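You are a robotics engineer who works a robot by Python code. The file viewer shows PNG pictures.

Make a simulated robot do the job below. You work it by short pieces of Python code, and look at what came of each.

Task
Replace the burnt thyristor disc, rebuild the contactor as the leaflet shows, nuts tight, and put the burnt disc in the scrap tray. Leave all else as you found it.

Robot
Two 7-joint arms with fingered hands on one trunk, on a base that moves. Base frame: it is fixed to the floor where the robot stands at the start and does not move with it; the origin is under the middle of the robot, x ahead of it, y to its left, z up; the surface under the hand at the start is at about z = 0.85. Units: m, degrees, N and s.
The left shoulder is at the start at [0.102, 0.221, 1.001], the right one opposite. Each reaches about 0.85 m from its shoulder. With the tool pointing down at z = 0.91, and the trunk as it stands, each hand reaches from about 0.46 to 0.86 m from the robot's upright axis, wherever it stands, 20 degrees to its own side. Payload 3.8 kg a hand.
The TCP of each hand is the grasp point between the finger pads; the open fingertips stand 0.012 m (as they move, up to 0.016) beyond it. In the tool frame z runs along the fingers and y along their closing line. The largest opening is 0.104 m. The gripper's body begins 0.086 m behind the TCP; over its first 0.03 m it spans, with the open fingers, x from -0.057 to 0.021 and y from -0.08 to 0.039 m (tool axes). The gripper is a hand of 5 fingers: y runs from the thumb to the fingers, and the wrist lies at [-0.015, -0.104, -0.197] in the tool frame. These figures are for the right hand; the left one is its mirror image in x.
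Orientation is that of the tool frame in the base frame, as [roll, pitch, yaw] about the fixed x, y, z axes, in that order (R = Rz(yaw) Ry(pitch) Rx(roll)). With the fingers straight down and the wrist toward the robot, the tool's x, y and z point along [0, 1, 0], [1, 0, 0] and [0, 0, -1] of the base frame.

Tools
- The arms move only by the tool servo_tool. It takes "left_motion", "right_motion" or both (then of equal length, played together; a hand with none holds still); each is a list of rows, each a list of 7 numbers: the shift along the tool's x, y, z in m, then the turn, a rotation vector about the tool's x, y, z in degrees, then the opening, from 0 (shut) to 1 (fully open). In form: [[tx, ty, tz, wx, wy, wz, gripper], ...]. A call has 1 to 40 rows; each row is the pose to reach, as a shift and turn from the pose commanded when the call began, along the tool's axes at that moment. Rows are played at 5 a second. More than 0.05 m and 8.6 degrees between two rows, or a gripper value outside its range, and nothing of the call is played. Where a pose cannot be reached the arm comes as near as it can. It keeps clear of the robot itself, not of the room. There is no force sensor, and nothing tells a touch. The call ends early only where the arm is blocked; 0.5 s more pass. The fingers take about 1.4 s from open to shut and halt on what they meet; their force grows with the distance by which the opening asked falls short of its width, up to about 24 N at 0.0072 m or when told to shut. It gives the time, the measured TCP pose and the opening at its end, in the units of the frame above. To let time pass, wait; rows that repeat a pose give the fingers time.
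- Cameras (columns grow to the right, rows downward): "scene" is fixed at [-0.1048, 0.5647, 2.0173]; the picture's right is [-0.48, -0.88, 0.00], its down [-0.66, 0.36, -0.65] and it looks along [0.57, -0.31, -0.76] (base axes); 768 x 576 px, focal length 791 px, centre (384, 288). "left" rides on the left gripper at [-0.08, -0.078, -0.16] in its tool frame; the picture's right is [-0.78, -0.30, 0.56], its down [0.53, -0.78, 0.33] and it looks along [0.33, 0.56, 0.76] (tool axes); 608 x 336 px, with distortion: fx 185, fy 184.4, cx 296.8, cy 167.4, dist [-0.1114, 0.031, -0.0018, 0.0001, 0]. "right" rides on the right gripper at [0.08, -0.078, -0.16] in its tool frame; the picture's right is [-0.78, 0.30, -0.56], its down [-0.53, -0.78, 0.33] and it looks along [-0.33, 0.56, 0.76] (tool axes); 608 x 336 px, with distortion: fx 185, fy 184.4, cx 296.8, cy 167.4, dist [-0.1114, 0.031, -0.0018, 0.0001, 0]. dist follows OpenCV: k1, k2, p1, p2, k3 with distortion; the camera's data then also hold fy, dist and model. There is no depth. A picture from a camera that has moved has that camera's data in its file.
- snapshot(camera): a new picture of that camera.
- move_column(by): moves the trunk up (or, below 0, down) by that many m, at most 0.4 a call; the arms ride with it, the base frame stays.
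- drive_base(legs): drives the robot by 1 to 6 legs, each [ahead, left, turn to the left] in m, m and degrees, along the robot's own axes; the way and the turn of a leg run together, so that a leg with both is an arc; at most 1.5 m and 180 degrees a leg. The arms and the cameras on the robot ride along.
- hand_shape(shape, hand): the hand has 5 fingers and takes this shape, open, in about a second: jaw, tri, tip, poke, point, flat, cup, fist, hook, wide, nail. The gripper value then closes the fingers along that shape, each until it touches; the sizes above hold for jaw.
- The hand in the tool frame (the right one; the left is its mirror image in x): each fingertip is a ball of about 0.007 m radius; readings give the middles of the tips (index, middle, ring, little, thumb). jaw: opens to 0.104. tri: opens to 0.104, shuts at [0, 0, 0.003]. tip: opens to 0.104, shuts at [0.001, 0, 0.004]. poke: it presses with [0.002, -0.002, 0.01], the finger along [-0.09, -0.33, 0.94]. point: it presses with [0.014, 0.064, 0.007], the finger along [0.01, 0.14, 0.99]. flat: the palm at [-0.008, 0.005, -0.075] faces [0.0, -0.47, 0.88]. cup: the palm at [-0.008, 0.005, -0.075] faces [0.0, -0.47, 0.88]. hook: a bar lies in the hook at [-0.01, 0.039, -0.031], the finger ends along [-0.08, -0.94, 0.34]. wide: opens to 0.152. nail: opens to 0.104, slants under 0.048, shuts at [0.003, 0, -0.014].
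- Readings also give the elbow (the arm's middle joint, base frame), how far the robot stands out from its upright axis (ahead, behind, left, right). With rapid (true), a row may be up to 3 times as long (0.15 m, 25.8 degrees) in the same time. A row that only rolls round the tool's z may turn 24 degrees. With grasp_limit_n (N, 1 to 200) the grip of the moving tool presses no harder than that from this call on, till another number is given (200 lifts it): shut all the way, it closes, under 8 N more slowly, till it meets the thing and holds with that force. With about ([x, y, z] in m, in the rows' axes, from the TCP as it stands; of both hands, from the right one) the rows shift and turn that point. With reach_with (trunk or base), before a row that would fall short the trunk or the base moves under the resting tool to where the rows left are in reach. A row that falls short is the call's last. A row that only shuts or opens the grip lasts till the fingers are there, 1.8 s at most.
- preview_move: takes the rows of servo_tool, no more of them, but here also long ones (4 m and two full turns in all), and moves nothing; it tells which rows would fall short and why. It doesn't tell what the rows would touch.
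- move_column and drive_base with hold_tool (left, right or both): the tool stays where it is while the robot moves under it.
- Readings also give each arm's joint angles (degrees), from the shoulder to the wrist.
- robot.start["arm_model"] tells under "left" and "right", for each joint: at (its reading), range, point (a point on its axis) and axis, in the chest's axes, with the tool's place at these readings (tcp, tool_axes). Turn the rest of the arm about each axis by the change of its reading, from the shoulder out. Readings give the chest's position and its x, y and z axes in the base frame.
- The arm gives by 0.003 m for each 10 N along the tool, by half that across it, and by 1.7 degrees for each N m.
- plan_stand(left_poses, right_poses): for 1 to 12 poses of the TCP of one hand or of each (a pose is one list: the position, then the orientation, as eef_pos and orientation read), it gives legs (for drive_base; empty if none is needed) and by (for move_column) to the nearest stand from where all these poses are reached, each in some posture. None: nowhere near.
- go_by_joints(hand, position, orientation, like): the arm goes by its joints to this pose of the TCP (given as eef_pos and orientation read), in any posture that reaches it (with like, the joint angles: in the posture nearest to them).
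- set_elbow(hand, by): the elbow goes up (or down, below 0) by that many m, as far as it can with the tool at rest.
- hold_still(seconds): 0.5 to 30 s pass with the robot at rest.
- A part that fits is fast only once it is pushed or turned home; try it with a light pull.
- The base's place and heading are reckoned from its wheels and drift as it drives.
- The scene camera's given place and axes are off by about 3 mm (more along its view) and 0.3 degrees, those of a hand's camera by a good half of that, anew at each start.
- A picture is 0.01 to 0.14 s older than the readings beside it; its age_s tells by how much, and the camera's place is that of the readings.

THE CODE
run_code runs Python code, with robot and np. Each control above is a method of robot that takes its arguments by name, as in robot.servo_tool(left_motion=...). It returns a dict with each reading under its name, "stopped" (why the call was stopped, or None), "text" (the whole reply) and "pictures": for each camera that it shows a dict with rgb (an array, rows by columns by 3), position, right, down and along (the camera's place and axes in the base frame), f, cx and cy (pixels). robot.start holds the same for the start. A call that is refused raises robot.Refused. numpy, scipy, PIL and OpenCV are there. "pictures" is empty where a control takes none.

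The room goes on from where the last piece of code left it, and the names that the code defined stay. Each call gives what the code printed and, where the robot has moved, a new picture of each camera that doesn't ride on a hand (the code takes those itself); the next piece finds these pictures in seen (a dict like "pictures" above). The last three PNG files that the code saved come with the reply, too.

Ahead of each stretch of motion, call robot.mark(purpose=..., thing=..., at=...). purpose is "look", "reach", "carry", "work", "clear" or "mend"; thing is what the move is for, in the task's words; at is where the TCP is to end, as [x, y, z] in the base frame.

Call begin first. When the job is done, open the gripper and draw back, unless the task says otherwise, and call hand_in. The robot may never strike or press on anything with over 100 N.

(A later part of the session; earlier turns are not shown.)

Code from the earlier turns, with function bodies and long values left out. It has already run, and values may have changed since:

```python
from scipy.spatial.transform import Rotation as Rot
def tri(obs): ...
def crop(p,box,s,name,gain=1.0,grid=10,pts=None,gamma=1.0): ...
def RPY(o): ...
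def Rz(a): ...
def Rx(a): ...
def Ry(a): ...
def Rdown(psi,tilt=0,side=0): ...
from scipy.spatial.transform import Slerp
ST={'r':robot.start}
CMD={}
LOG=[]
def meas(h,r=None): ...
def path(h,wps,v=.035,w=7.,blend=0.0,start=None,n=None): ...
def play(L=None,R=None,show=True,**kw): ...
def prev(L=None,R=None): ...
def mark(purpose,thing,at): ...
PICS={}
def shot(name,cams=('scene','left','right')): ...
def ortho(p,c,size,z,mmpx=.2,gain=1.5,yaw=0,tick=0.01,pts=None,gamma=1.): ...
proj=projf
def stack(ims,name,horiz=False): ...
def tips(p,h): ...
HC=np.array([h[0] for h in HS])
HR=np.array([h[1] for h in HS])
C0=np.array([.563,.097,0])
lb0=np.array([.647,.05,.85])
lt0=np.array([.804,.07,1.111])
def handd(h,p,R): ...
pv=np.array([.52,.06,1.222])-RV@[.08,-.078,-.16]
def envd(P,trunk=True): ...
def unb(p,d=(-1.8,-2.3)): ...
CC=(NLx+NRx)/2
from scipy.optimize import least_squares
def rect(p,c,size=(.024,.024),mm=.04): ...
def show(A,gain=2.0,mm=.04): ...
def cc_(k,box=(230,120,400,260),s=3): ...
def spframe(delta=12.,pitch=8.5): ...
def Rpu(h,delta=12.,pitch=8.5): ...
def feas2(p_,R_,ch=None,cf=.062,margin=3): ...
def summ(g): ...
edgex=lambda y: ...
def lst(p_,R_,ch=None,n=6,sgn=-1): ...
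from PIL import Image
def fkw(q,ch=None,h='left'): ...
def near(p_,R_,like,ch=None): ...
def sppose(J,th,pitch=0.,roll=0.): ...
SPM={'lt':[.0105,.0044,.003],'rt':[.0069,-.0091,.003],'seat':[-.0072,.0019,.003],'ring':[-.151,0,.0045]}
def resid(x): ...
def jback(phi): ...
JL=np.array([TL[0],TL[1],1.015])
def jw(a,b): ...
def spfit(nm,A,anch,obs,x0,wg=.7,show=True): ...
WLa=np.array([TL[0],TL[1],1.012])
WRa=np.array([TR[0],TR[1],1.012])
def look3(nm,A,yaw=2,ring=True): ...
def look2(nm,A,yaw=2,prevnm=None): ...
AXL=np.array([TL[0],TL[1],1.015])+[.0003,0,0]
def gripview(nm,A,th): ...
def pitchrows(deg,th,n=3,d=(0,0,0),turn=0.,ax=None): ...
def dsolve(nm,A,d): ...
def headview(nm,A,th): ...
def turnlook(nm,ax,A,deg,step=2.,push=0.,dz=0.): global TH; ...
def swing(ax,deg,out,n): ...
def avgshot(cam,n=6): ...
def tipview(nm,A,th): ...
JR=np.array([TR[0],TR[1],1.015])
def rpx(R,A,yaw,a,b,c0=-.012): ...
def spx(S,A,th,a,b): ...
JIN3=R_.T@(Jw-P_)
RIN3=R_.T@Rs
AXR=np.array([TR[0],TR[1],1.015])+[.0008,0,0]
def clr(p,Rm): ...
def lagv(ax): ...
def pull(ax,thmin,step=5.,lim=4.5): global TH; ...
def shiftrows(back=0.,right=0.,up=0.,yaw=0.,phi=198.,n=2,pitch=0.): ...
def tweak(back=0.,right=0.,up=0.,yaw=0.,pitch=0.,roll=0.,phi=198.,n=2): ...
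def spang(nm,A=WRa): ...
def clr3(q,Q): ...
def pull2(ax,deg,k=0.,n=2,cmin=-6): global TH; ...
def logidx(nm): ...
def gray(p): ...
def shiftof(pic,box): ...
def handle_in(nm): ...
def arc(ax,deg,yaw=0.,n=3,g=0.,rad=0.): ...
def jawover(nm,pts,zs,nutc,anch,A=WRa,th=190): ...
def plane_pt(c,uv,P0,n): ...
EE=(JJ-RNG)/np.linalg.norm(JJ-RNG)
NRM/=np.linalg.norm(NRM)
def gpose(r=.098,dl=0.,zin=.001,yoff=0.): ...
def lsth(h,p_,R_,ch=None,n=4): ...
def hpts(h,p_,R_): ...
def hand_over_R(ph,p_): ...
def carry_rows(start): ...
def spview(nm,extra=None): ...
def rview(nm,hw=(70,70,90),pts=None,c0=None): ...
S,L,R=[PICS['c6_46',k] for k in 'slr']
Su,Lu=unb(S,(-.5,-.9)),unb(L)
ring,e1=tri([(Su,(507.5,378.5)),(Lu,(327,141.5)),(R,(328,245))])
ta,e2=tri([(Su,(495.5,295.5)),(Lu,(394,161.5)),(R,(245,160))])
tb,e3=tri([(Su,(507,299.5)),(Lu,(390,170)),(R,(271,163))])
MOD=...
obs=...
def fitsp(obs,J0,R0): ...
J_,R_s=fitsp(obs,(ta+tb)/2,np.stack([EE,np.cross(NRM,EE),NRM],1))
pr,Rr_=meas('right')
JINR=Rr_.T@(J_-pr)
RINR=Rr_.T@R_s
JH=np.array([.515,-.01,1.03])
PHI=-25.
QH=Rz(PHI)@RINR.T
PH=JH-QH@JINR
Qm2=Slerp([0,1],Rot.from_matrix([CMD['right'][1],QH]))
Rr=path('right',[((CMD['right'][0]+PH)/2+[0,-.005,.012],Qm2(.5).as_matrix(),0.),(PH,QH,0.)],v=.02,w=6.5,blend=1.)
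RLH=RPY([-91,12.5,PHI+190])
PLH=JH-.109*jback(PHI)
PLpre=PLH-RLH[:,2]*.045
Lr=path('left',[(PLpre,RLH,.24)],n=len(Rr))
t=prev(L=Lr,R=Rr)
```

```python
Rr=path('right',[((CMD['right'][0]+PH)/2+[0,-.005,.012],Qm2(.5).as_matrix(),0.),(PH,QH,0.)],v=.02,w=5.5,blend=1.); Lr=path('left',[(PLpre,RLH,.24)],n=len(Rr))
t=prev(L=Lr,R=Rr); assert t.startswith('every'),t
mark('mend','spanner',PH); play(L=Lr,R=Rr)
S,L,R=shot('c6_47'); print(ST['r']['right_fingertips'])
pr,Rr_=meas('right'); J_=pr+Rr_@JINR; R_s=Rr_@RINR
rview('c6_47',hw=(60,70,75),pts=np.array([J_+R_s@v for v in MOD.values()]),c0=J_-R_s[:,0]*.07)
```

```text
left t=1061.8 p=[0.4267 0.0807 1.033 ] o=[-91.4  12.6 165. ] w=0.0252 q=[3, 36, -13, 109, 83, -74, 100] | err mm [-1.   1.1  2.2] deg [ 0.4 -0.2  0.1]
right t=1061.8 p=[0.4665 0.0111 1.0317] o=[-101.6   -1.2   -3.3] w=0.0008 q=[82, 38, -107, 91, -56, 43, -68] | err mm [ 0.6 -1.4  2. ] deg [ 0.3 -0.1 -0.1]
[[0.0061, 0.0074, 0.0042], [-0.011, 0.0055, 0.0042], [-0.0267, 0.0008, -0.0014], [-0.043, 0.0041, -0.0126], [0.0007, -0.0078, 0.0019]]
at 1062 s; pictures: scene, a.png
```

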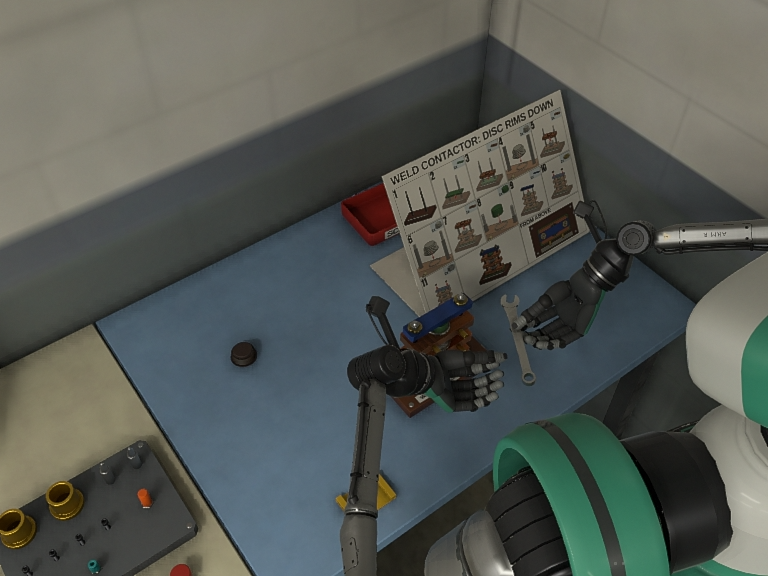

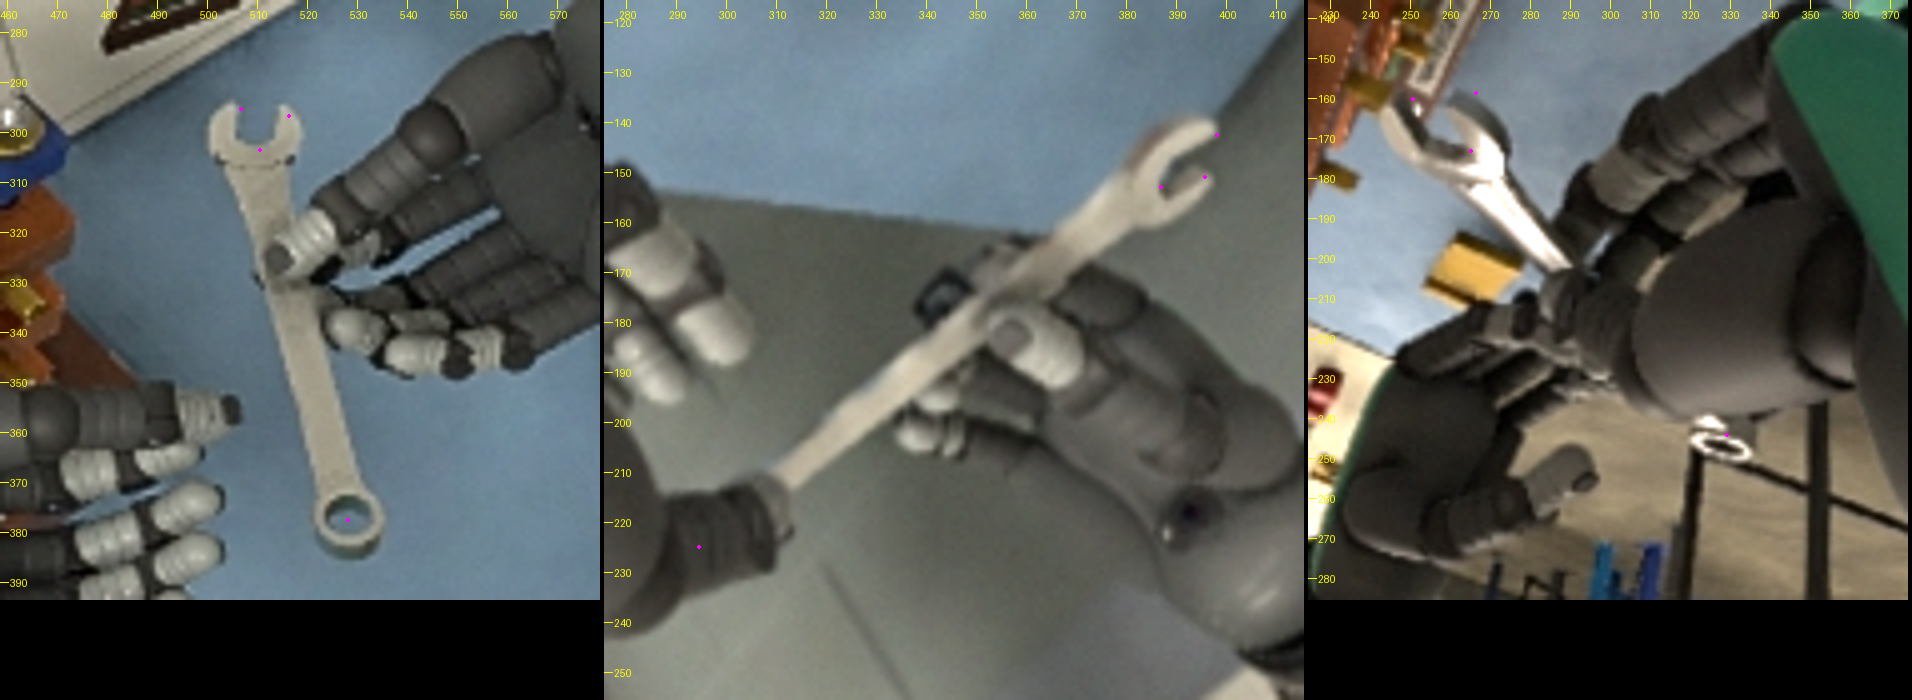

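```python
Su,Lu=unb(S,(-.5,-.9)),unb(L)
MOD={k:np.array(SPM[k],float) for k in ('lt','rt','seat','ring')}
obs=[('lt',Su,(505,294.5)),('rt',Su,(514.7,295)),('seat',Su,(510.3,303.2)),('ring',Su,(528.3,376.7)),('lt',Lu,(397.3,142.5)),('rt',Lu,(396,150.5)),('seat',Lu,(387.3,153)),('ring',R,(327.5,246.5))]
J_,R_s=fitsp(obs,J_,R_s); print(J_,Rot.from_matrix(R_s).as_euler('xyz',degrees=True))
print('right tips',((tips(R,'right')-J_)@R_s*1e3).round(1).tolist()); print('left tips',((tips(L,'left')-J_)@R_s*1e3).round(1).tolist())
pts=np.r_[[J_+R_s@[-k,s_*.0062,.002] for k in (.08,.1,.12,.135) for s_ in (-1,1)],[J_+R_s@v for v in MOD.values()],tips(L,'left'),tips(R,'right')]
rview('c6_47',hw=(60,70,75),pts=pts,c0=J_-R_s[:,0]*.08)
```

```text
res [ 1.1  0.7  0.   1.1 -0.8  0.3 -0.7 -0.2  1.  -0.2  0.7  0.1 -0.3 -0.2  0.8  0.1]
[ 0.516  -0.0097  1.03  ] [ -4.4669   0.2457 -24.7361]
right tips [[-48.8, 3.4, -6.3], [-64.9, -2.6, -5.3], [-78.0, -13.0, -0.8], [-88.9, -29.6, -3.4], [-54.5, 0.9, 8.8]]
left tips [[-107.9, 43.9, -12.4], [-125.1, 40.8, -15.3], [-140.9, 42.6, -19.1], [-157.7, 52.6, -24.0], [-123.2, 38.9, 25.3]]
at 1062 s; pictures: a.png
```

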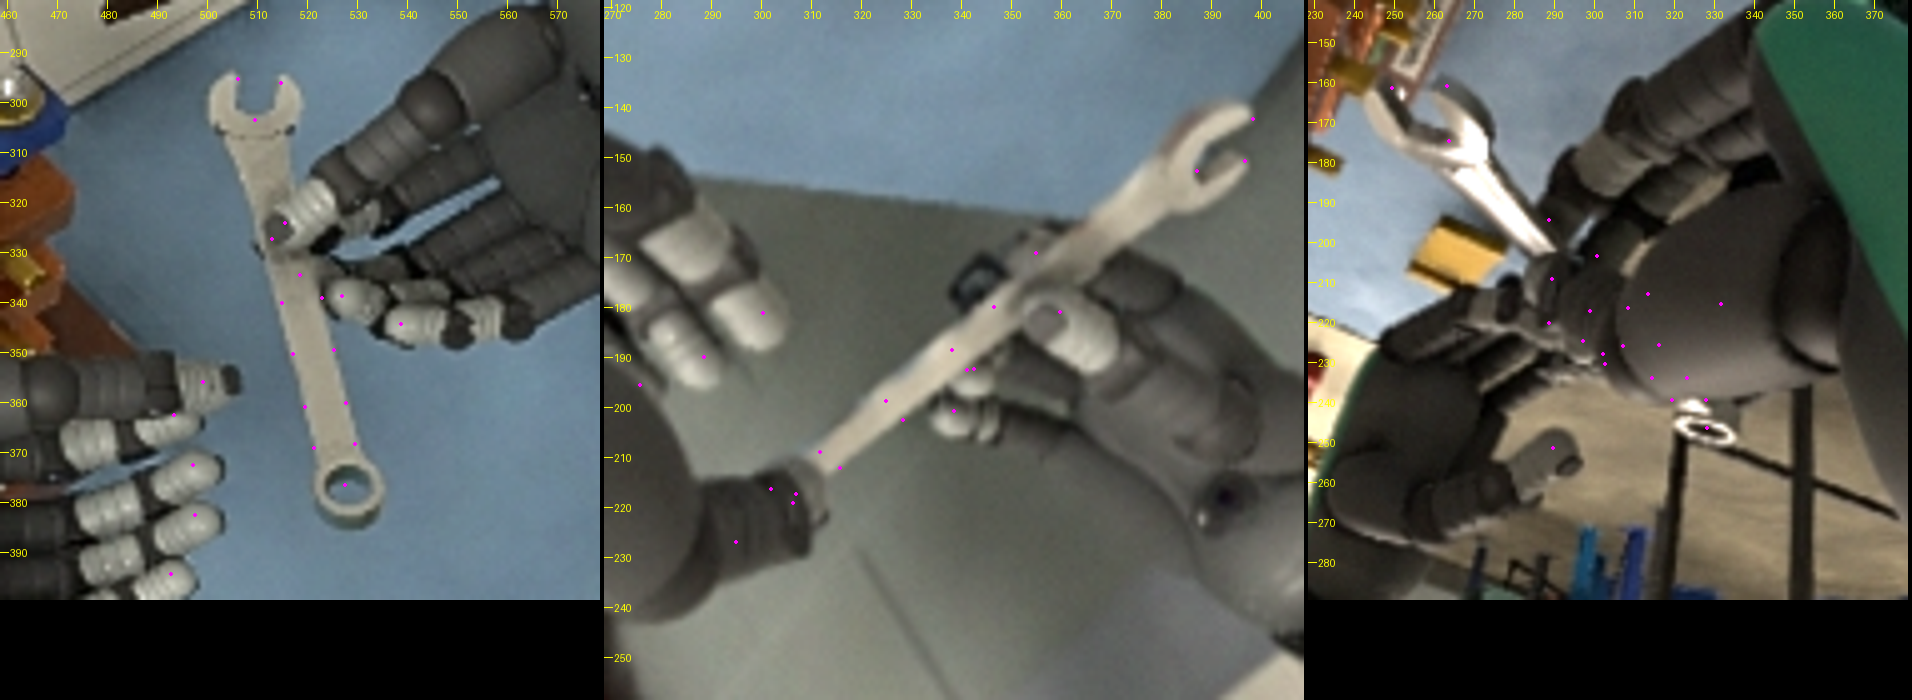

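```python
pL=CMD['left'][0]+jback(PHI)*.0135-jback(PHI+90)*.0392+[0,0,-.002]
Lr=path('left',[(pL,RLH,.15)],v=.009); t=prev(L=Lr); assert t.startswith('every'),t
mark('mend','spanner',pL); play(L=Lr)
S,L,R=shot('c6_48'); print('left tips',((tips(L,'left')-J_)@R_s*1e3).round(1).tolist())
def thumbview(nm,J,th,z):
    S,L,R=[PICS[nm,k] for k in 'slr']; Su=unb(avgshot('scene',3),(-.5,-.9))
    a=ortho(Su,J+Rz(th-180)@[-.115,0,0],(.09,.06),z,mmpx=.125,gain=1.8,yaw=th-180,tick=.005)
    stack([a,crop(L,(265,140,365,230),8,None,gain=1.7,grid=10),crop(R,(260,180,350,270),7,None,gain=1.7,grid=10)],'a.png',True)
thumbview('c6_48',J_,155.3,1.032)
```

```text
left t=1063.4 p=[0.4218 0.0395 1.0291] o=[-91.3  12.6 165.1] w=0.0163 q=[6, 32, -19, 108, 78, -73, 104] | err mm [-1.6  1.2  0.3] deg [ 0.3 -0.2  0.2]
left tips [[-96.9, 4.7, -14.3], [-112.8, 2.0, -17.4], [-128.8, 2.7, -23.0], [-144.9, 13.0, -26.9], [-108.2, -0.2, 13.6]]
at 1063 s; pictures: scene, a.png
```

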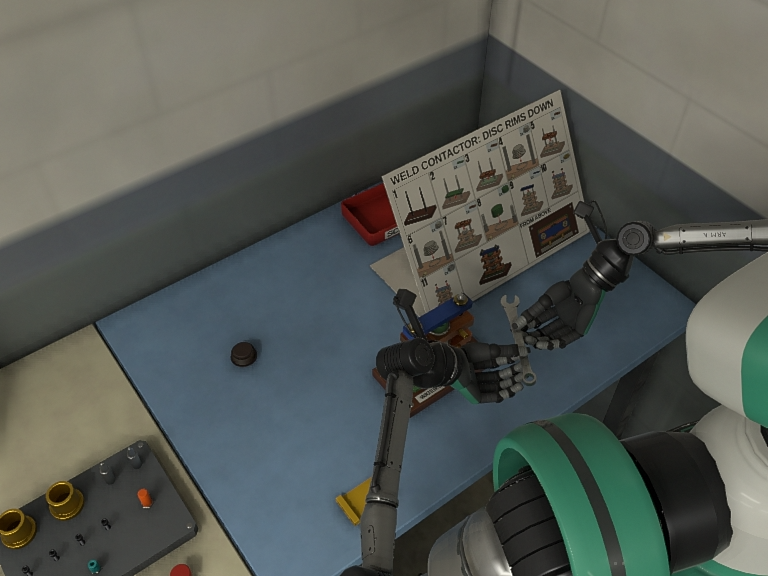

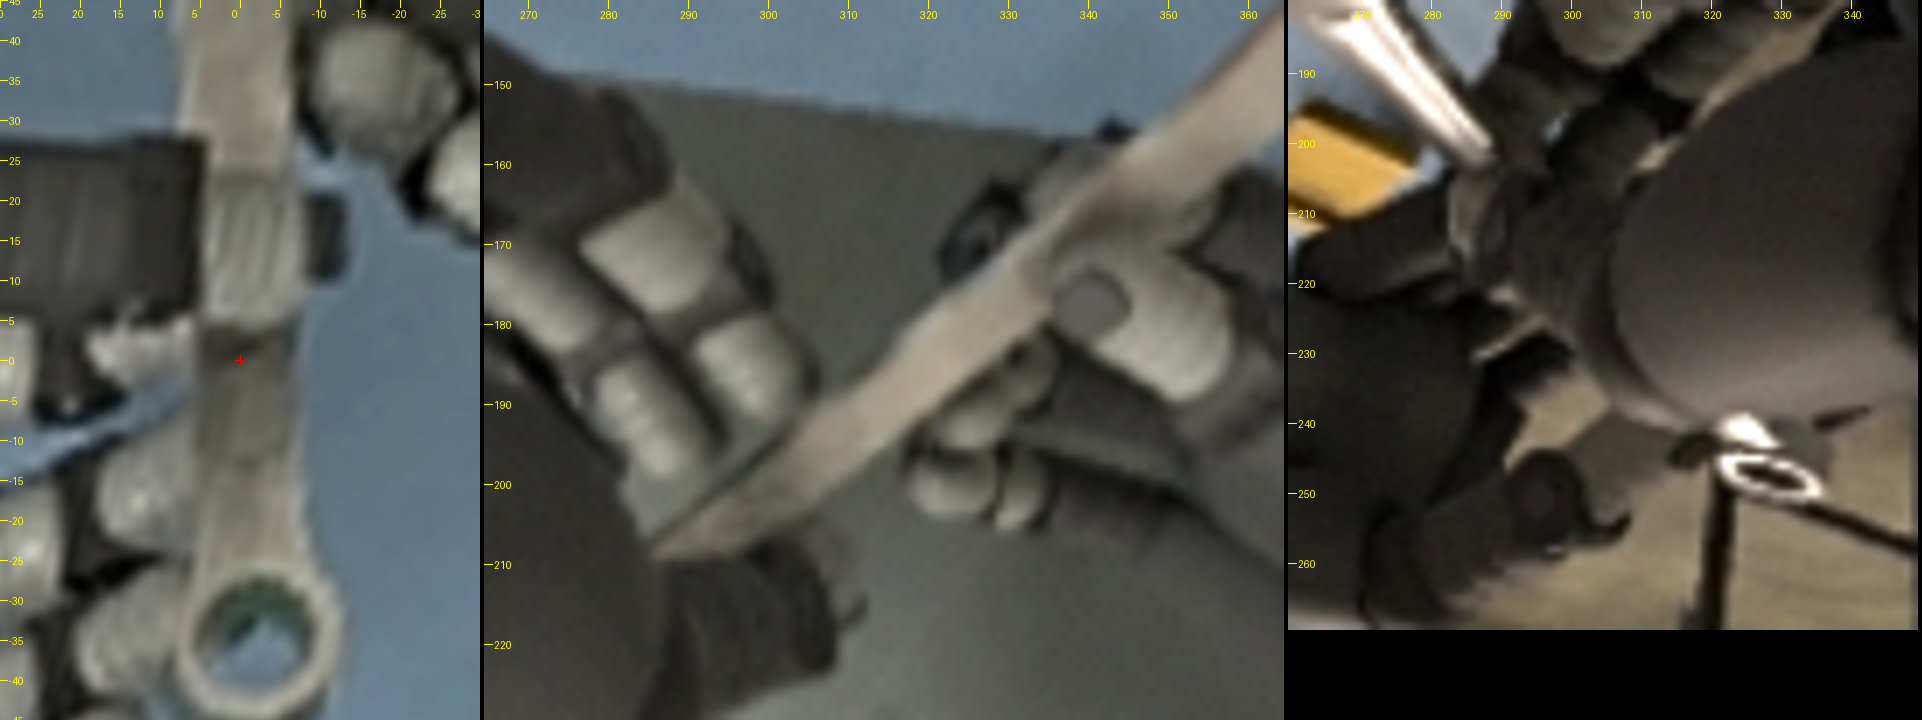

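```python
import inspect
p,Rm=CMD['left']
mark('reach','spanner',p)
play(L=[(p,Rm,0.)]*7,grasp_limit_n=200)
S,L,R=shot('c7_1')
print(ST['r']['left_fingertips'], ST['r']['left_gripper_width'], ST['r']['right_gripper_width'])
T=tips(L,'left'); print((((T-J_)@Rz(155.3-180))*1e3).round(1).tolist())
thumbview('c7_1',J_,155.3,1.035)
```

```text
left t=1066.1 p=[0.4216 0.04   1.0292] o=[-91.4  12.7 164.9] w=0.0003 q=[6, 32, -19, 109, 78, -73, 104] | err mm [-1.8  1.7  0.4] deg [ 0.3 -0.3 -0. ]
[[-0.0025, 0.007, 0.0033], [0.0102, 0.0049, 0.0038], [0.027, 0.0025, 0.0], [0.0427, 0.0045, -0.0122], [-0.0009, -0.007, 0.0019]] 0.0003 0.0007
[[-102.1, 3.3, -7.2], [-114.7, 0.6, -8.0], [-132.0, 1.5, -9.2], [-148.8, 11.1, -14.3], [-106.9, 3.6, 6.1]]
at 1066 s; pictures: scene, a.png
```

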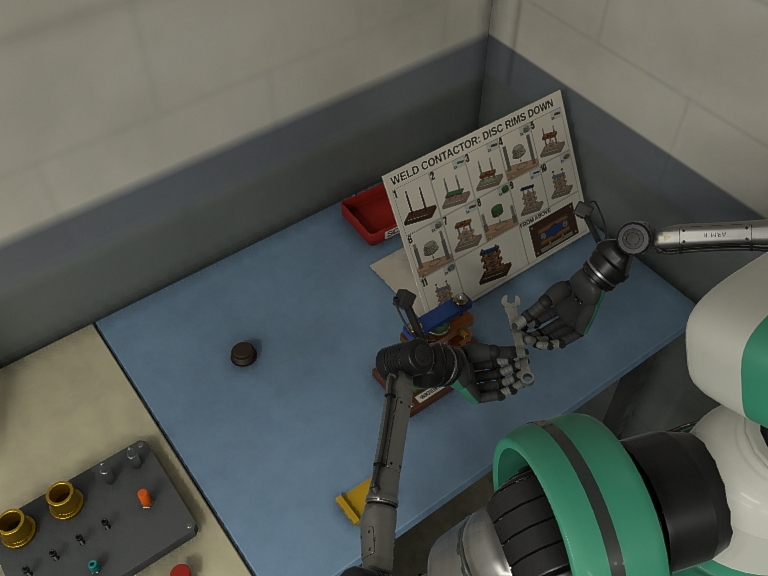

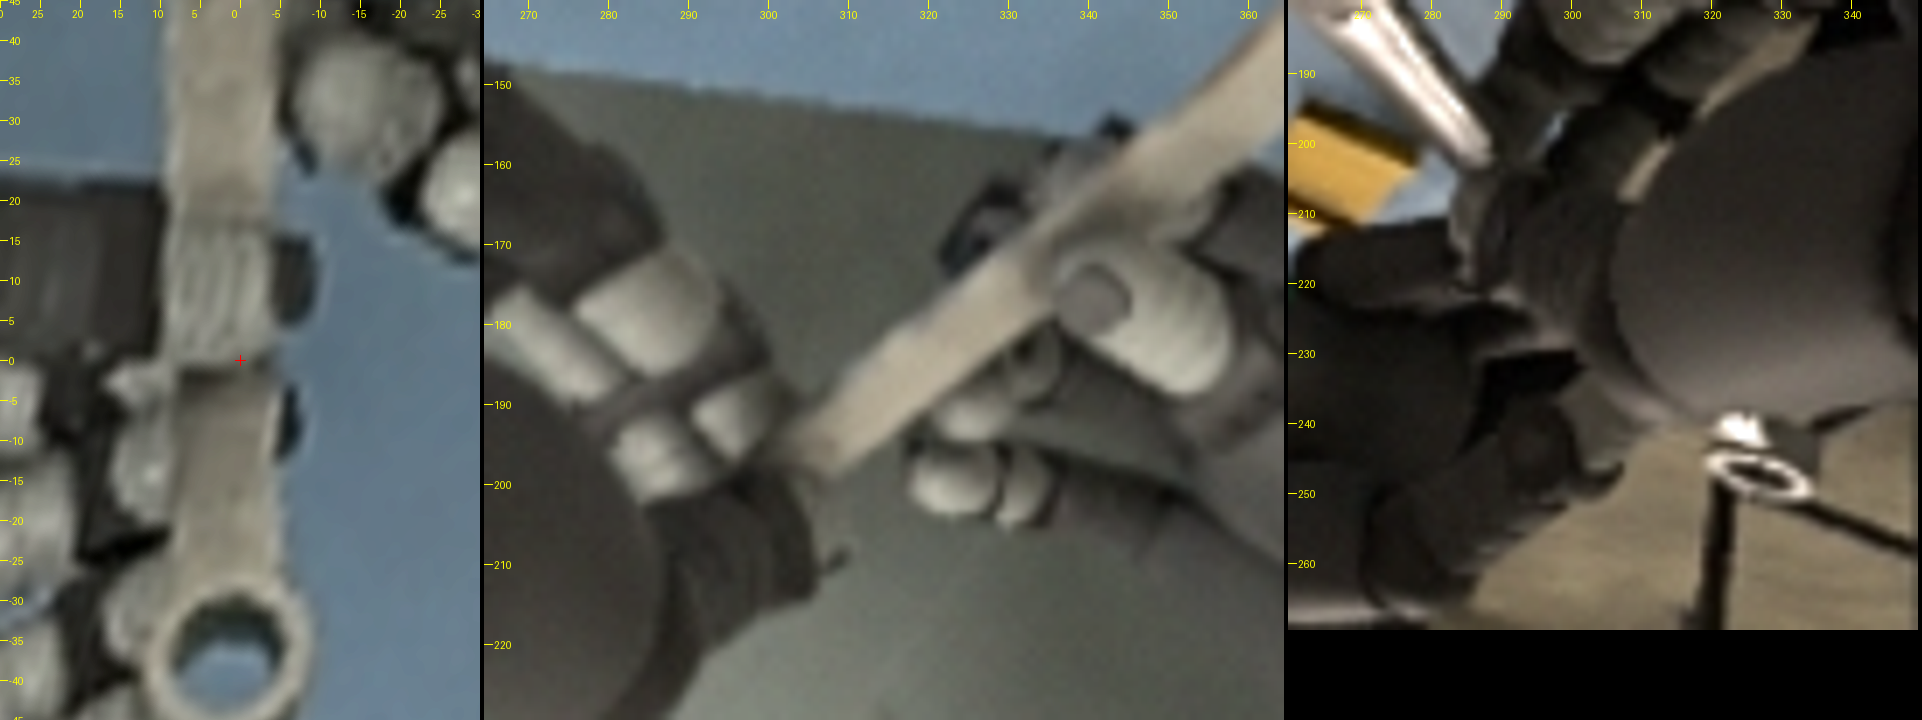

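```python
pr,Rr=CMD['right']
print(pv, Rdown(118))
w1=(pr-0.05*Rr[:,2]+[0.01,0,0],Rr,0.3)
from scipy.spatial.transform import Slerp
Rv=Rdown(118)
sl=Slerp([0,1],Rot.from_matrix([Rr,Rv]))
print(np.degrees(Rot.from_matrix(Rv@Rr.T).as_rotvec()))
w2=(np.array([0.52,-0.075,1.09]),sl(0.4).as_matrix(),0.2)
w3=(np.array([0.60,-0.01,1.10]),sl(0.85).as_matrix(),0.15)
w4=(np.array(pv),Rv,0.15)
rowsR=[(pr,Rr,0.3)]*1+path('right',[w1,w2,w3,w4],start=(pr,Rr,0.3))
print(len(rowsR)); print(prev(R=rowsR))
```

```text
[0.6264 0.026  1.062 ] [[-0.4695  0.8829  0.    ]
 [ 0.8829  0.4695  0.    ]
 [ 0.      0.     -1.    ]]
[-50.4505 -76.8348  98.1981]
23
every row is in reach
right fingertips at the last pose, as now bent (base frame): [[0.63, 0.033, 1.061], [0.637, 0.018, 1.061], [0.64, 0.002, 1.065], [0.65, -0.011, 1.077], [0.62, 0.022, 1.062]]
at 1066 s; pictures: scene
```

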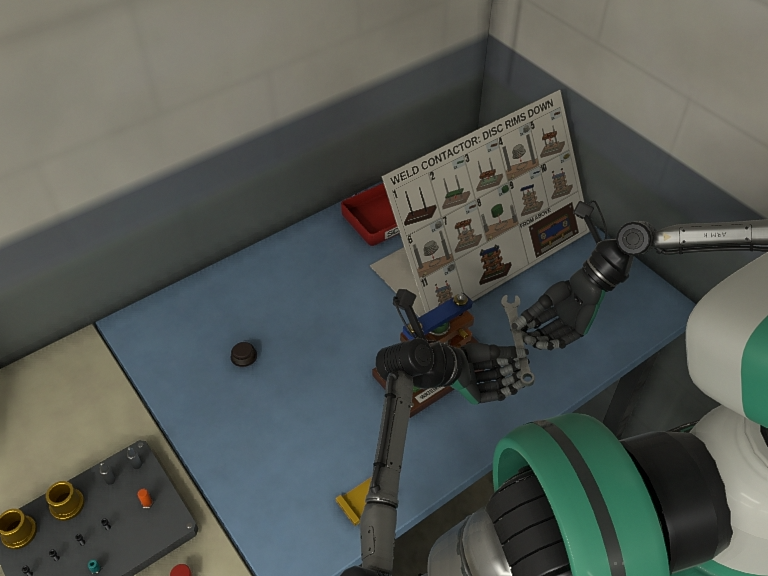

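```python
print(C0,CC,lb0,lt0,HC.shape,HR)
sp=np.array([J_+Rz(155.3-180)@[x,0,0] for x in np.linspace(-.16,.01,18)])
for i,(p_,R_,g_) in enumerate(rowsR):
    P=hpts('right',p_,R_); cam=p_+R_@[.08,-.078,-.16]
    ds=(np.linalg.norm(P[:,None]-sp[None],axis=2).min(1)-HR).min()
    print(i,p_.round(3),round(g_,2),'sp %.0f env %.0f cam %.0f'%(ds*1e3,handd('right',p_,R_)*1e3,envd(cam[None])[0]*1e3))
```

```text
[0.563 0.097 0.   ] [0.5629 0.0984 1.012 ] [0.647 0.05  0.85 ] [0.804 0.07  1.111] (24, 3) [0.008 0.008 0.008 0.008 0.008 0.011 0.018 0.04  0.042 0.042 0.06  0.028 0.009 0.011 0.012 0.009 0.011 0.012 0.009 0.011 0.012 0.009 0.011 0.012]
0 [0.466 0.013 1.03 ] 0.3 sp -1 env 60 cam 209
1 [ 0.468 -0.004  1.033] 0.3 sp 5 env 64 cam 224
2 [ 0.473 -0.036  1.04 ] 0.3 sp 31 env 83 cam 254
3 [ 0.479 -0.041  1.047] 0.29 sp 33 env 87 cam 258
4 [ 0.485 -0.046  1.053] 0.27 sp 37 env 91 cam 262
5 [ 0.491 -0.051  1.059] 0.26 sp 41 env 97 cam 266
6 [ 0.497 -0.056  1.066] 0.25 sp 45 env 102 cam 271
7 [ 0.503 -0.061  1.072] 0.24 sp 51 env 106 cam 277
8 [ 0.509 -0.066  1.079] 0.22 sp 57 env 111 cam 282
9 [ 0.515 -0.071  1.085] 0.21 sp 65 env 116 cam 288
10 [ 0.522 -0.073  1.09 ] 0.2 sp 70 env 119 cam 291
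11 [ 0.531 -0.066  1.091] 0.19 sp 67 env 112 cam 286
12 [ 0.54  -0.059  1.093] 0.19 sp 66 env 106 cam 282
13 [ 0.549 -0.051  1.094] 0.18 sp 66 env 100 cam 278
14 [ 0.558 -0.044  1.095] 0.18 sp 67 env 94 cam 274
15 [ 0.568 -0.036  1.096] 0.17 sp 71 env 89 cam 270
16 [ 0.577 -0.029  1.097] 0.16 sp 75 env 85 cam 266
17 [ 0.586 -0.022  1.098] 0.16 sp 80 env 83 cam 262
18 [ 0.595 -0.014  1.099] 0.15 sp 86 env 81 cam 258
19 [ 0.604 -0.005  1.094] 0.15 sp 89 env 76 cam 247
20 [0.613 0.008 1.081] 0.15 sp 90 env 65 cam 227
21 [0.622 0.02  1.068] 0.15 sp 93 env 56 cam 208
22 [0.626 0.026 1.062] 0.15 sp 93 env 52 cam 198
at 1066 s; pictures: none, as the robot has not moved
```

```python
w1=(pr-0.05*Rr[:,2]+[0.008,0,0],Rr,0.3,0.02)
rowsR=[(pr,Rr,0.3)]*1+path('right',[w1,w2,w3,w4],start=(pr,Rr,0.3),w=7.8,blend=1.0)
t=prev(R=rowsR); assert t.startswith('every'),t
mark('clear','spanner',rowsR[-1][0])
play(R=rowsR)
S,L,R=shot('c7_2')
print(ST['r']['left_fingertips'], ST['r']['left_gripper_width'],meas('left')[0])
thumbview('c7_2',J_,155.3,1.035)
Image.fromarray(R['rgb']).resize((1216,672)).save('b.png')
```

```text
right t=1072.0 p=[0.6273 0.0247 1.0634] o=[179.9   0.1 118.2] w=0.0163 q=[90, 9, -105, 61, -93, 41, -163] | err mm [ 0.9 -1.3  1.4] deg [-0.  -0.1  0.2]
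[[-0.0037, 0.0079, 0.0042], [0.0096, 0.0037, 0.0046], [0.0275, 0.0002, -0.0004], [0.0427, 0.0045, -0.0122], [-0.0009, -0.007, 0.0019]] 0.0005 [0.4221 0.0397 1.0289]
at 1072 s; pictures: scene, a.png, b.png
```

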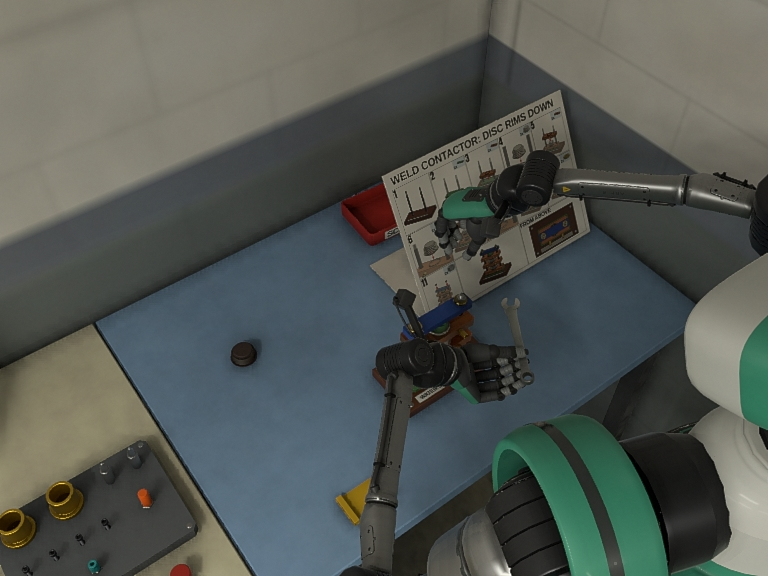

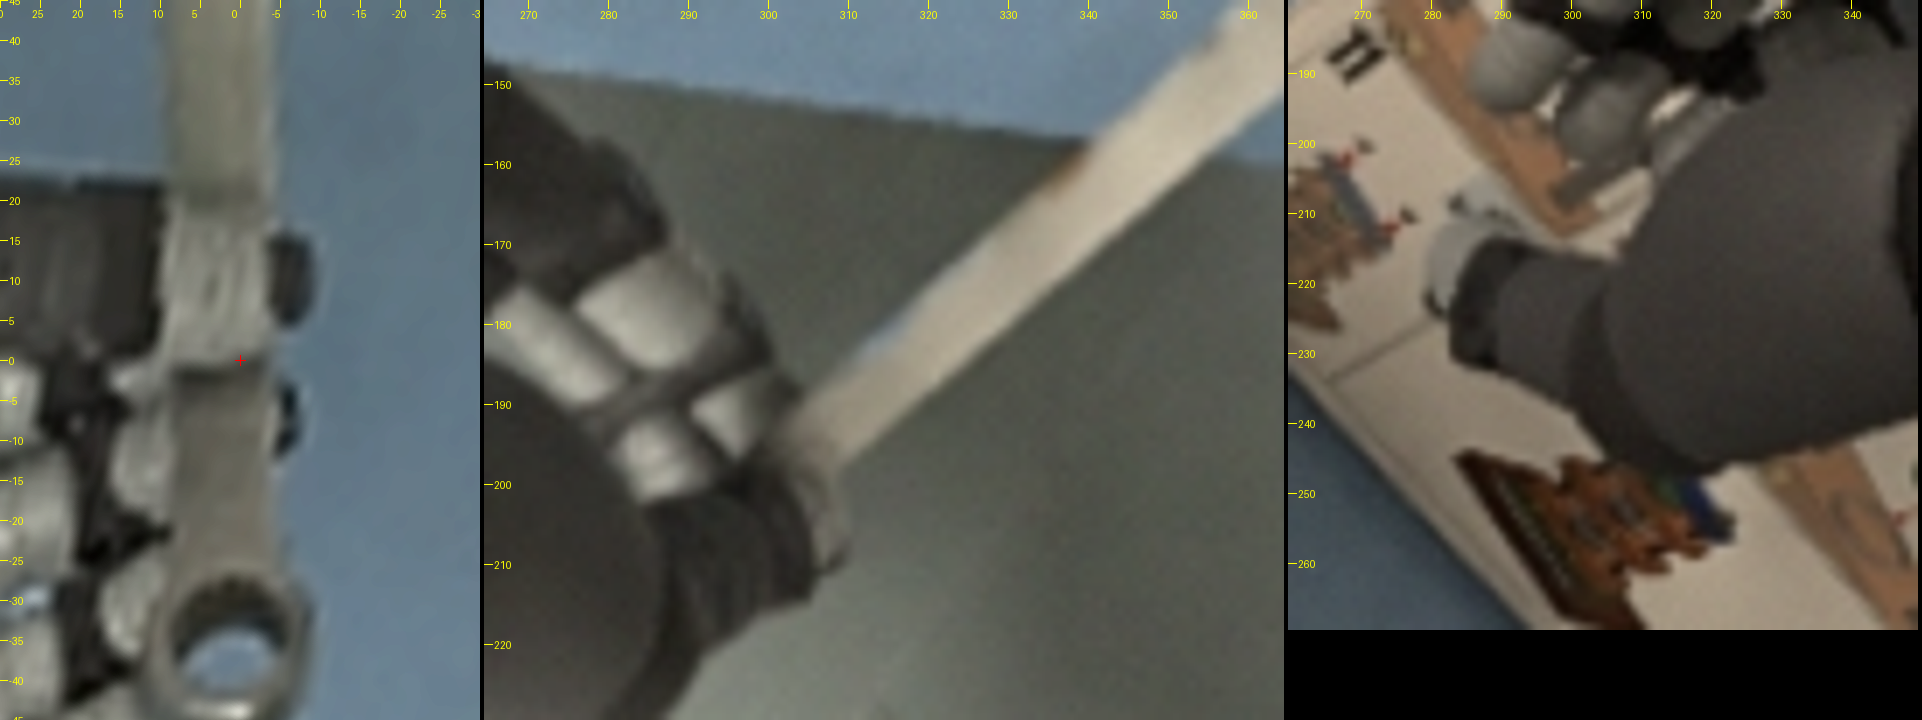

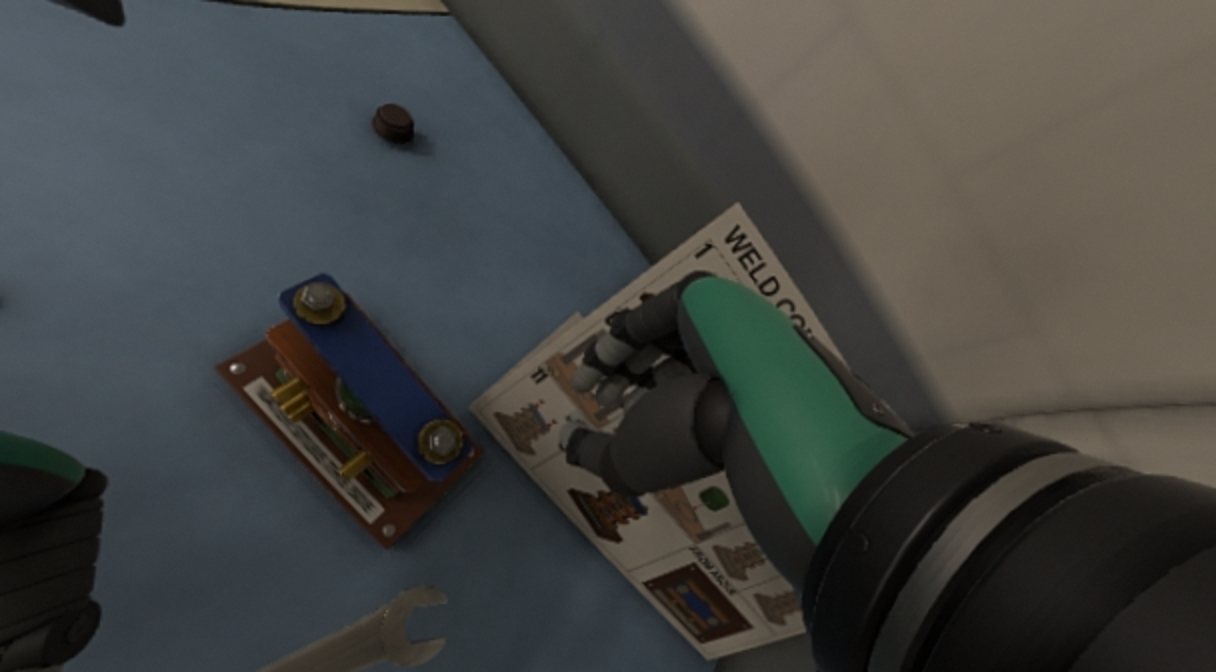

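```python
print(MOD)
Su=unb(S,(-.5,-.9)); Lu=unb(L); Ra=avgshot('right',4)
ims=[]
for c,h,sc in ((Su,18,16),(Lu,24,12),(Ra,32,10)):
    u=proj(c,J_)[0].round().astype(int); print(u)
    ims.append(crop(c,(u[0]-h,u[1]-h,u[0]+h,min(u[1]+h,c['rgb'].shape[0])),sc,None,gain=1.8,grid=5))
stack(ims,'a.png',True)
a=ortho(Ra,WRa,(.036,.036),1.018,mmpx=.05,gain=2.0,yaw=0,tick=.002); b=ortho(Ra,WLa,(.036,.036),1.018,mmpx=.05,gain=2.0,yaw=0,tick=.002)
stack([a,b],'b.png',True)
print(JIN3,RIN3)
```

```text
{'lt': array([0.0105, 0.0044, 0.003 ]), 'rt': array([ 0.0069, -0.0091,  0.003 ]), 'seat': array([-0.0073,  0.002 ,  0.003 ]), 'ring': array([-0.151 ,  0.    ,  0.0045])}
[510 301]
[380 138]
[211 312]
[-0.1024  0.018   0.0164] [[-0.976  -0.1555 -0.1528]
 [ 0.1631 -0.0558 -0.985 ]
 [ 0.1446 -0.9863  0.0798]]
at 1072 s; pictures: a.png, b.png
```

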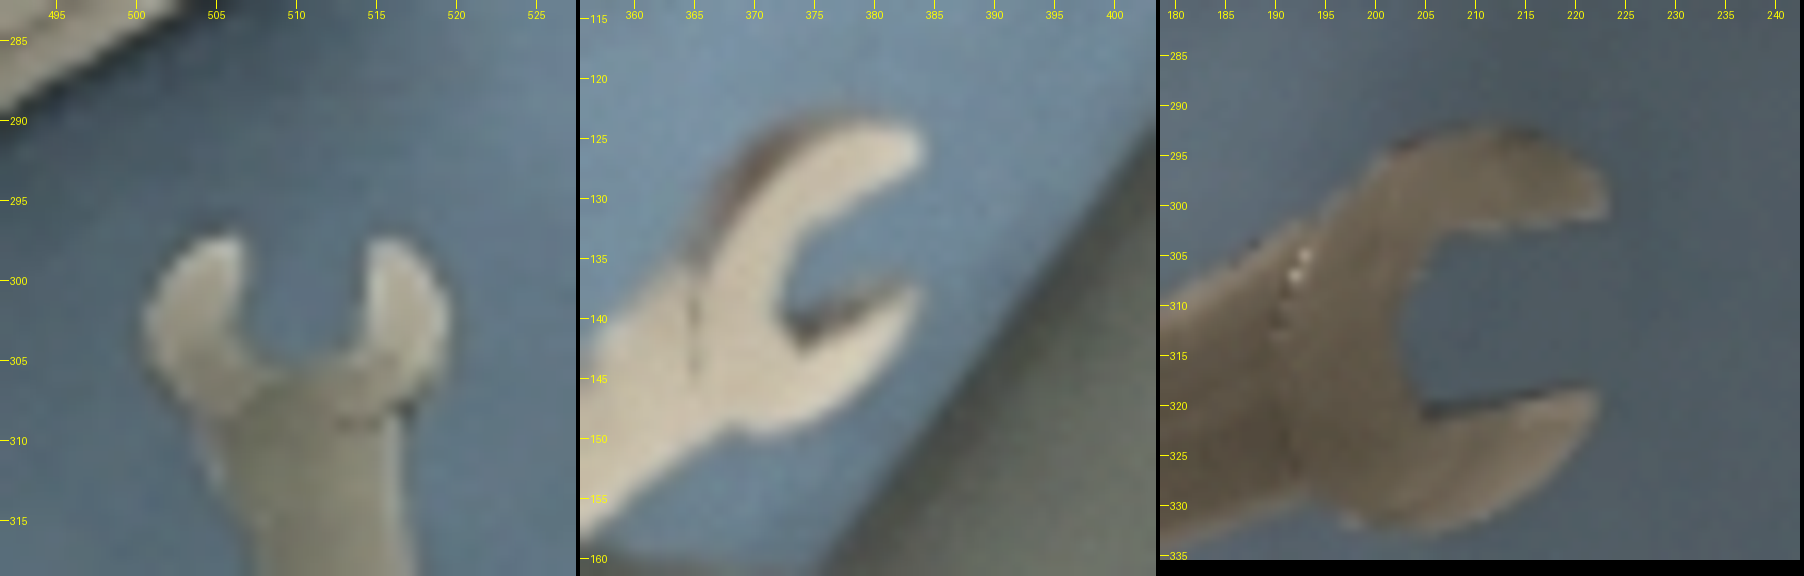

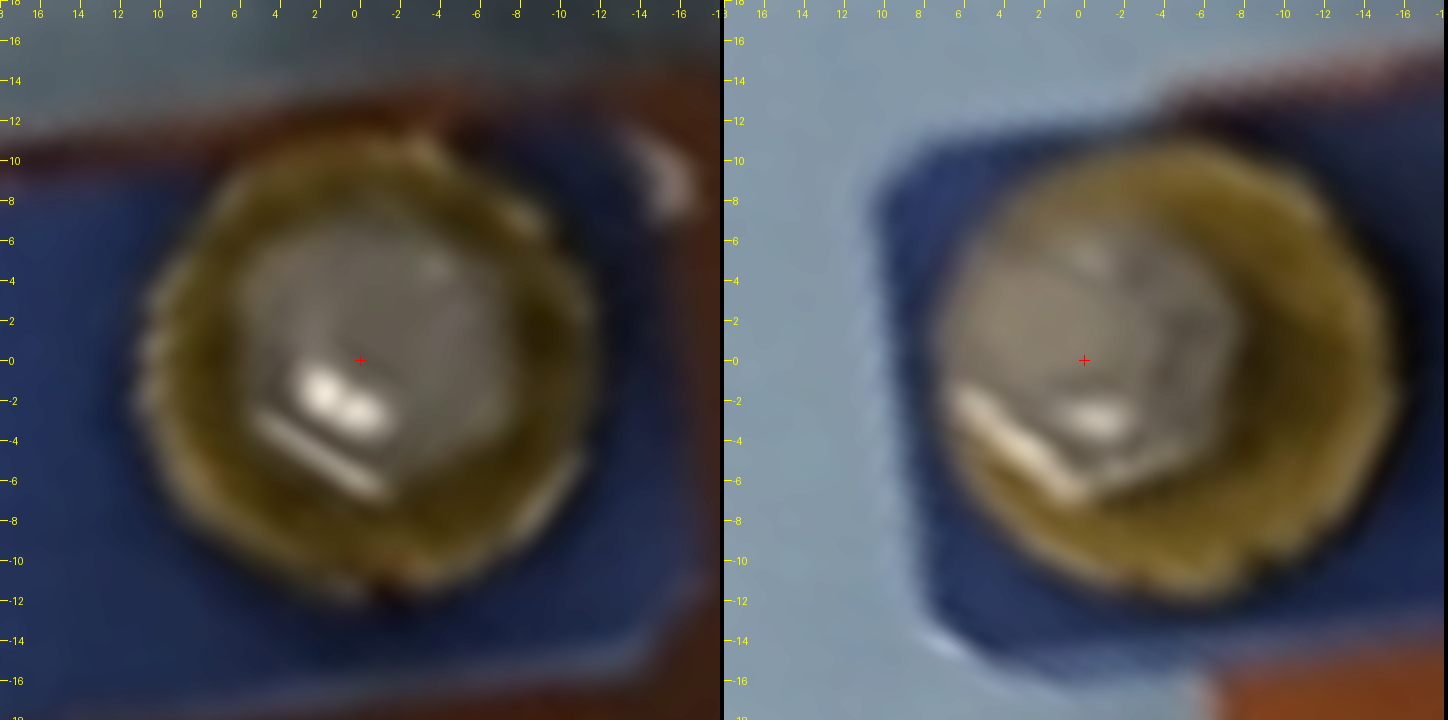

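```python
rc=J_+Rz(155.3-180)@[-.115-.0362,0.0016,0]; rc[2]=1.035
uvr=proj(Su,rc)[0]; print(uvr)
obs=[('lt',Su,(506.8,297.0)),('rt',Su,(514.5,297.0)),('seat',Su,(510,305.7)),('ring',Su,uvr),
     ('lt',Lu,(384.3,127.3)),('rt',Lu,(383.8,137.3)),('seat',Lu,(372,137.5)),
     ('lt',Ra,(223.3,301)),('rt',Ra,(222,319.5)),('seat',Ra,(202.5,311.5))]
Jn,Rn=fitsp(obs,J_,Rz(155.3-180))
print(Jn,Rot.from_matrix(Rn).as_euler('xyz',degrees=True))
pl,Rl=meas('left')
print('in hand',Rl.T@(Jn-pl), Rl.T@Rn)
for k in range(len(LOG)-1,0,-1):
    pass
print(JR,JL,WRa,WLa,AXR,AXL)
```

```text
[526.8344 376.7121]
res [-0.2  0.8  0.6  1.1 -0.2  0.1 -0.3  0.2  0.5 -1.3  0.9 -0.5  0.6  0.6 -0.6  0.  -0.2 -0.5  0.1  1.1]
[ 0.5164 -0.0123  1.0223] [-10.9136   1.8463 -25.6697]
in hand [-0.1005  0.0288  0.0268] [[-0.9508 -0.1315 -0.2806]
 [ 0.2427  0.2471 -0.9381]
 [ 0.1928 -0.96   -0.2031]]
[0.5694 0.0507 1.015 ] [0.5564 0.1461 1.015 ] [0.5694 0.0507 1.012 ] [0.5564 0.1461 1.012 ] [0.5702 0.0507 1.015 ] [0.5567 0.1461 1.015 ]
at 1072 s; pictures: none, as the robot has not moved
```

```python
Rn2=Rz(-25.7)@Ry(1.85)@Rx(-6)
JIN3=Rl.T@(Jn-pl); RIN3=Rl.T@Rn2
Jt=JR+0.024*jback(177); Jt[2]=1.019
pt,Rt=sppose(Jt,192)
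print(pt,Rot.from_matrix(Rt).as_euler('xyz',degrees=True),clr(pt,Rt))
rowsL=path('left',[(pt,Rt,0.)],v=.015,w=6)
print(len(rowsL),prev(L=rowsL))
for p_,R_,g_ in rowsL: print((p_+R_@JIN3).round(4),clr(p_,R_), np.linalg.norm((p_+R_@JIN3-JR)[:2]).round(4))
for th in (192,180,165,150):
    print(th,clr(*sppose(JR,th)))
```

```text
[0.4389 0.035  1.0227] [ -97.1589   15.5692 -158.7048] (78, 12)
8 every row is in reach
left fingertips at the last pose, as now bent (base frame): [[0.444, 0.035, 1.016], [0.431, 0.029, 1.016], [0.413, 0.026, 1.016], [0.395, 0.032, 1.009], [0.438, 0.033, 1.03]]
[ 0.5209 -0.0097  1.0215] (52, 14) 0.0774
[ 0.5273 -0.0008  1.0206] (56, 14) 0.0665
[0.5327 0.0084 1.02  ] (61, 14) 0.0559
[0.5372 0.0179 1.0195] (66, 14) 0.0459
[0.5408 0.0276 1.0191] (71, 14) 0.0367
[0.5434 0.0374 1.019 ] (76, 14) 0.0292
[0.545  0.0471 1.0189] (78, 12) 0.0247
[0.5454 0.0519 1.019 ] (78, 12) 0.024
192 (55, 12)
180 (42, 13)
165 (25, 13)
150 (13, 13)
at 1072 s; pictures: scene
```

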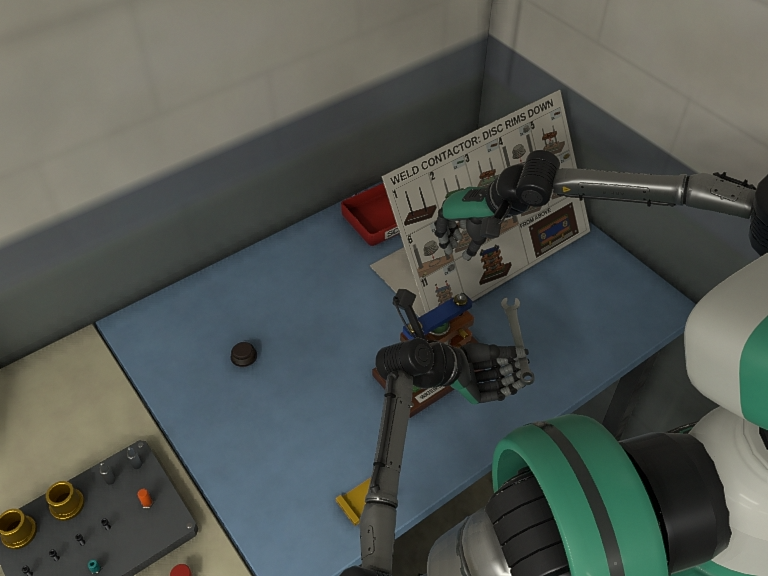

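```python
Rn2=Rz(-25.7)@Ry(1.85)@Rx(-4); RIN3=Rl.T@Rn2
Jt=JR+0.022*jback(177); Jt[2]=1.0185
pt,Rt=sppose(Jt,192)
rowsL=path('left',[(pt,Rt,0.)],v=.015,w=6)
t=prev(L=rowsL); assert t.startswith('every'),t
mark('carry','spanner',pt); play(L=rowsL)
S,L,R=shot('c7_3')
Su=unb(S,(-.5,-.9)); Lu=unb(L); Ra=avgshot('right',4)
ims=[]
for c,h,sc in ((Su,20,15),(Lu,28,11),(Ra,36,9)):
    u=proj(c,Jt+[.008,0,0])[0].round().astype(int); print(u)
    ims.append(crop(c,(u[0]-h,u[1]-h,u[0]+h,min(u[1]+h,c['rgb'].shape[0])),sc,None,gain=1.8,grid=5))
stack(ims,'a.png',True)
a=ortho(Ra,WRa+Rz(-3)@[-.012,0,0],(.05,.04),1.018,mmpx=.06,gain=2.0,yaw=-3,tick=.002); stack([a],'b.png',True)
```

```text
left t=1074.1 p=[0.4374 0.0343 1.0231] o=[ -95.2   15.3 -158.3] w=0.0003 q=[-11, 22, -19, 127, 30, -59, 145] | err mm [-3.5 -0.8  1.1] deg [ 0.1 -0.  -0.1]
[464 303]
[384 131]
[208 226]
at 1074 s; pictures: scene, a.png, b.png
```

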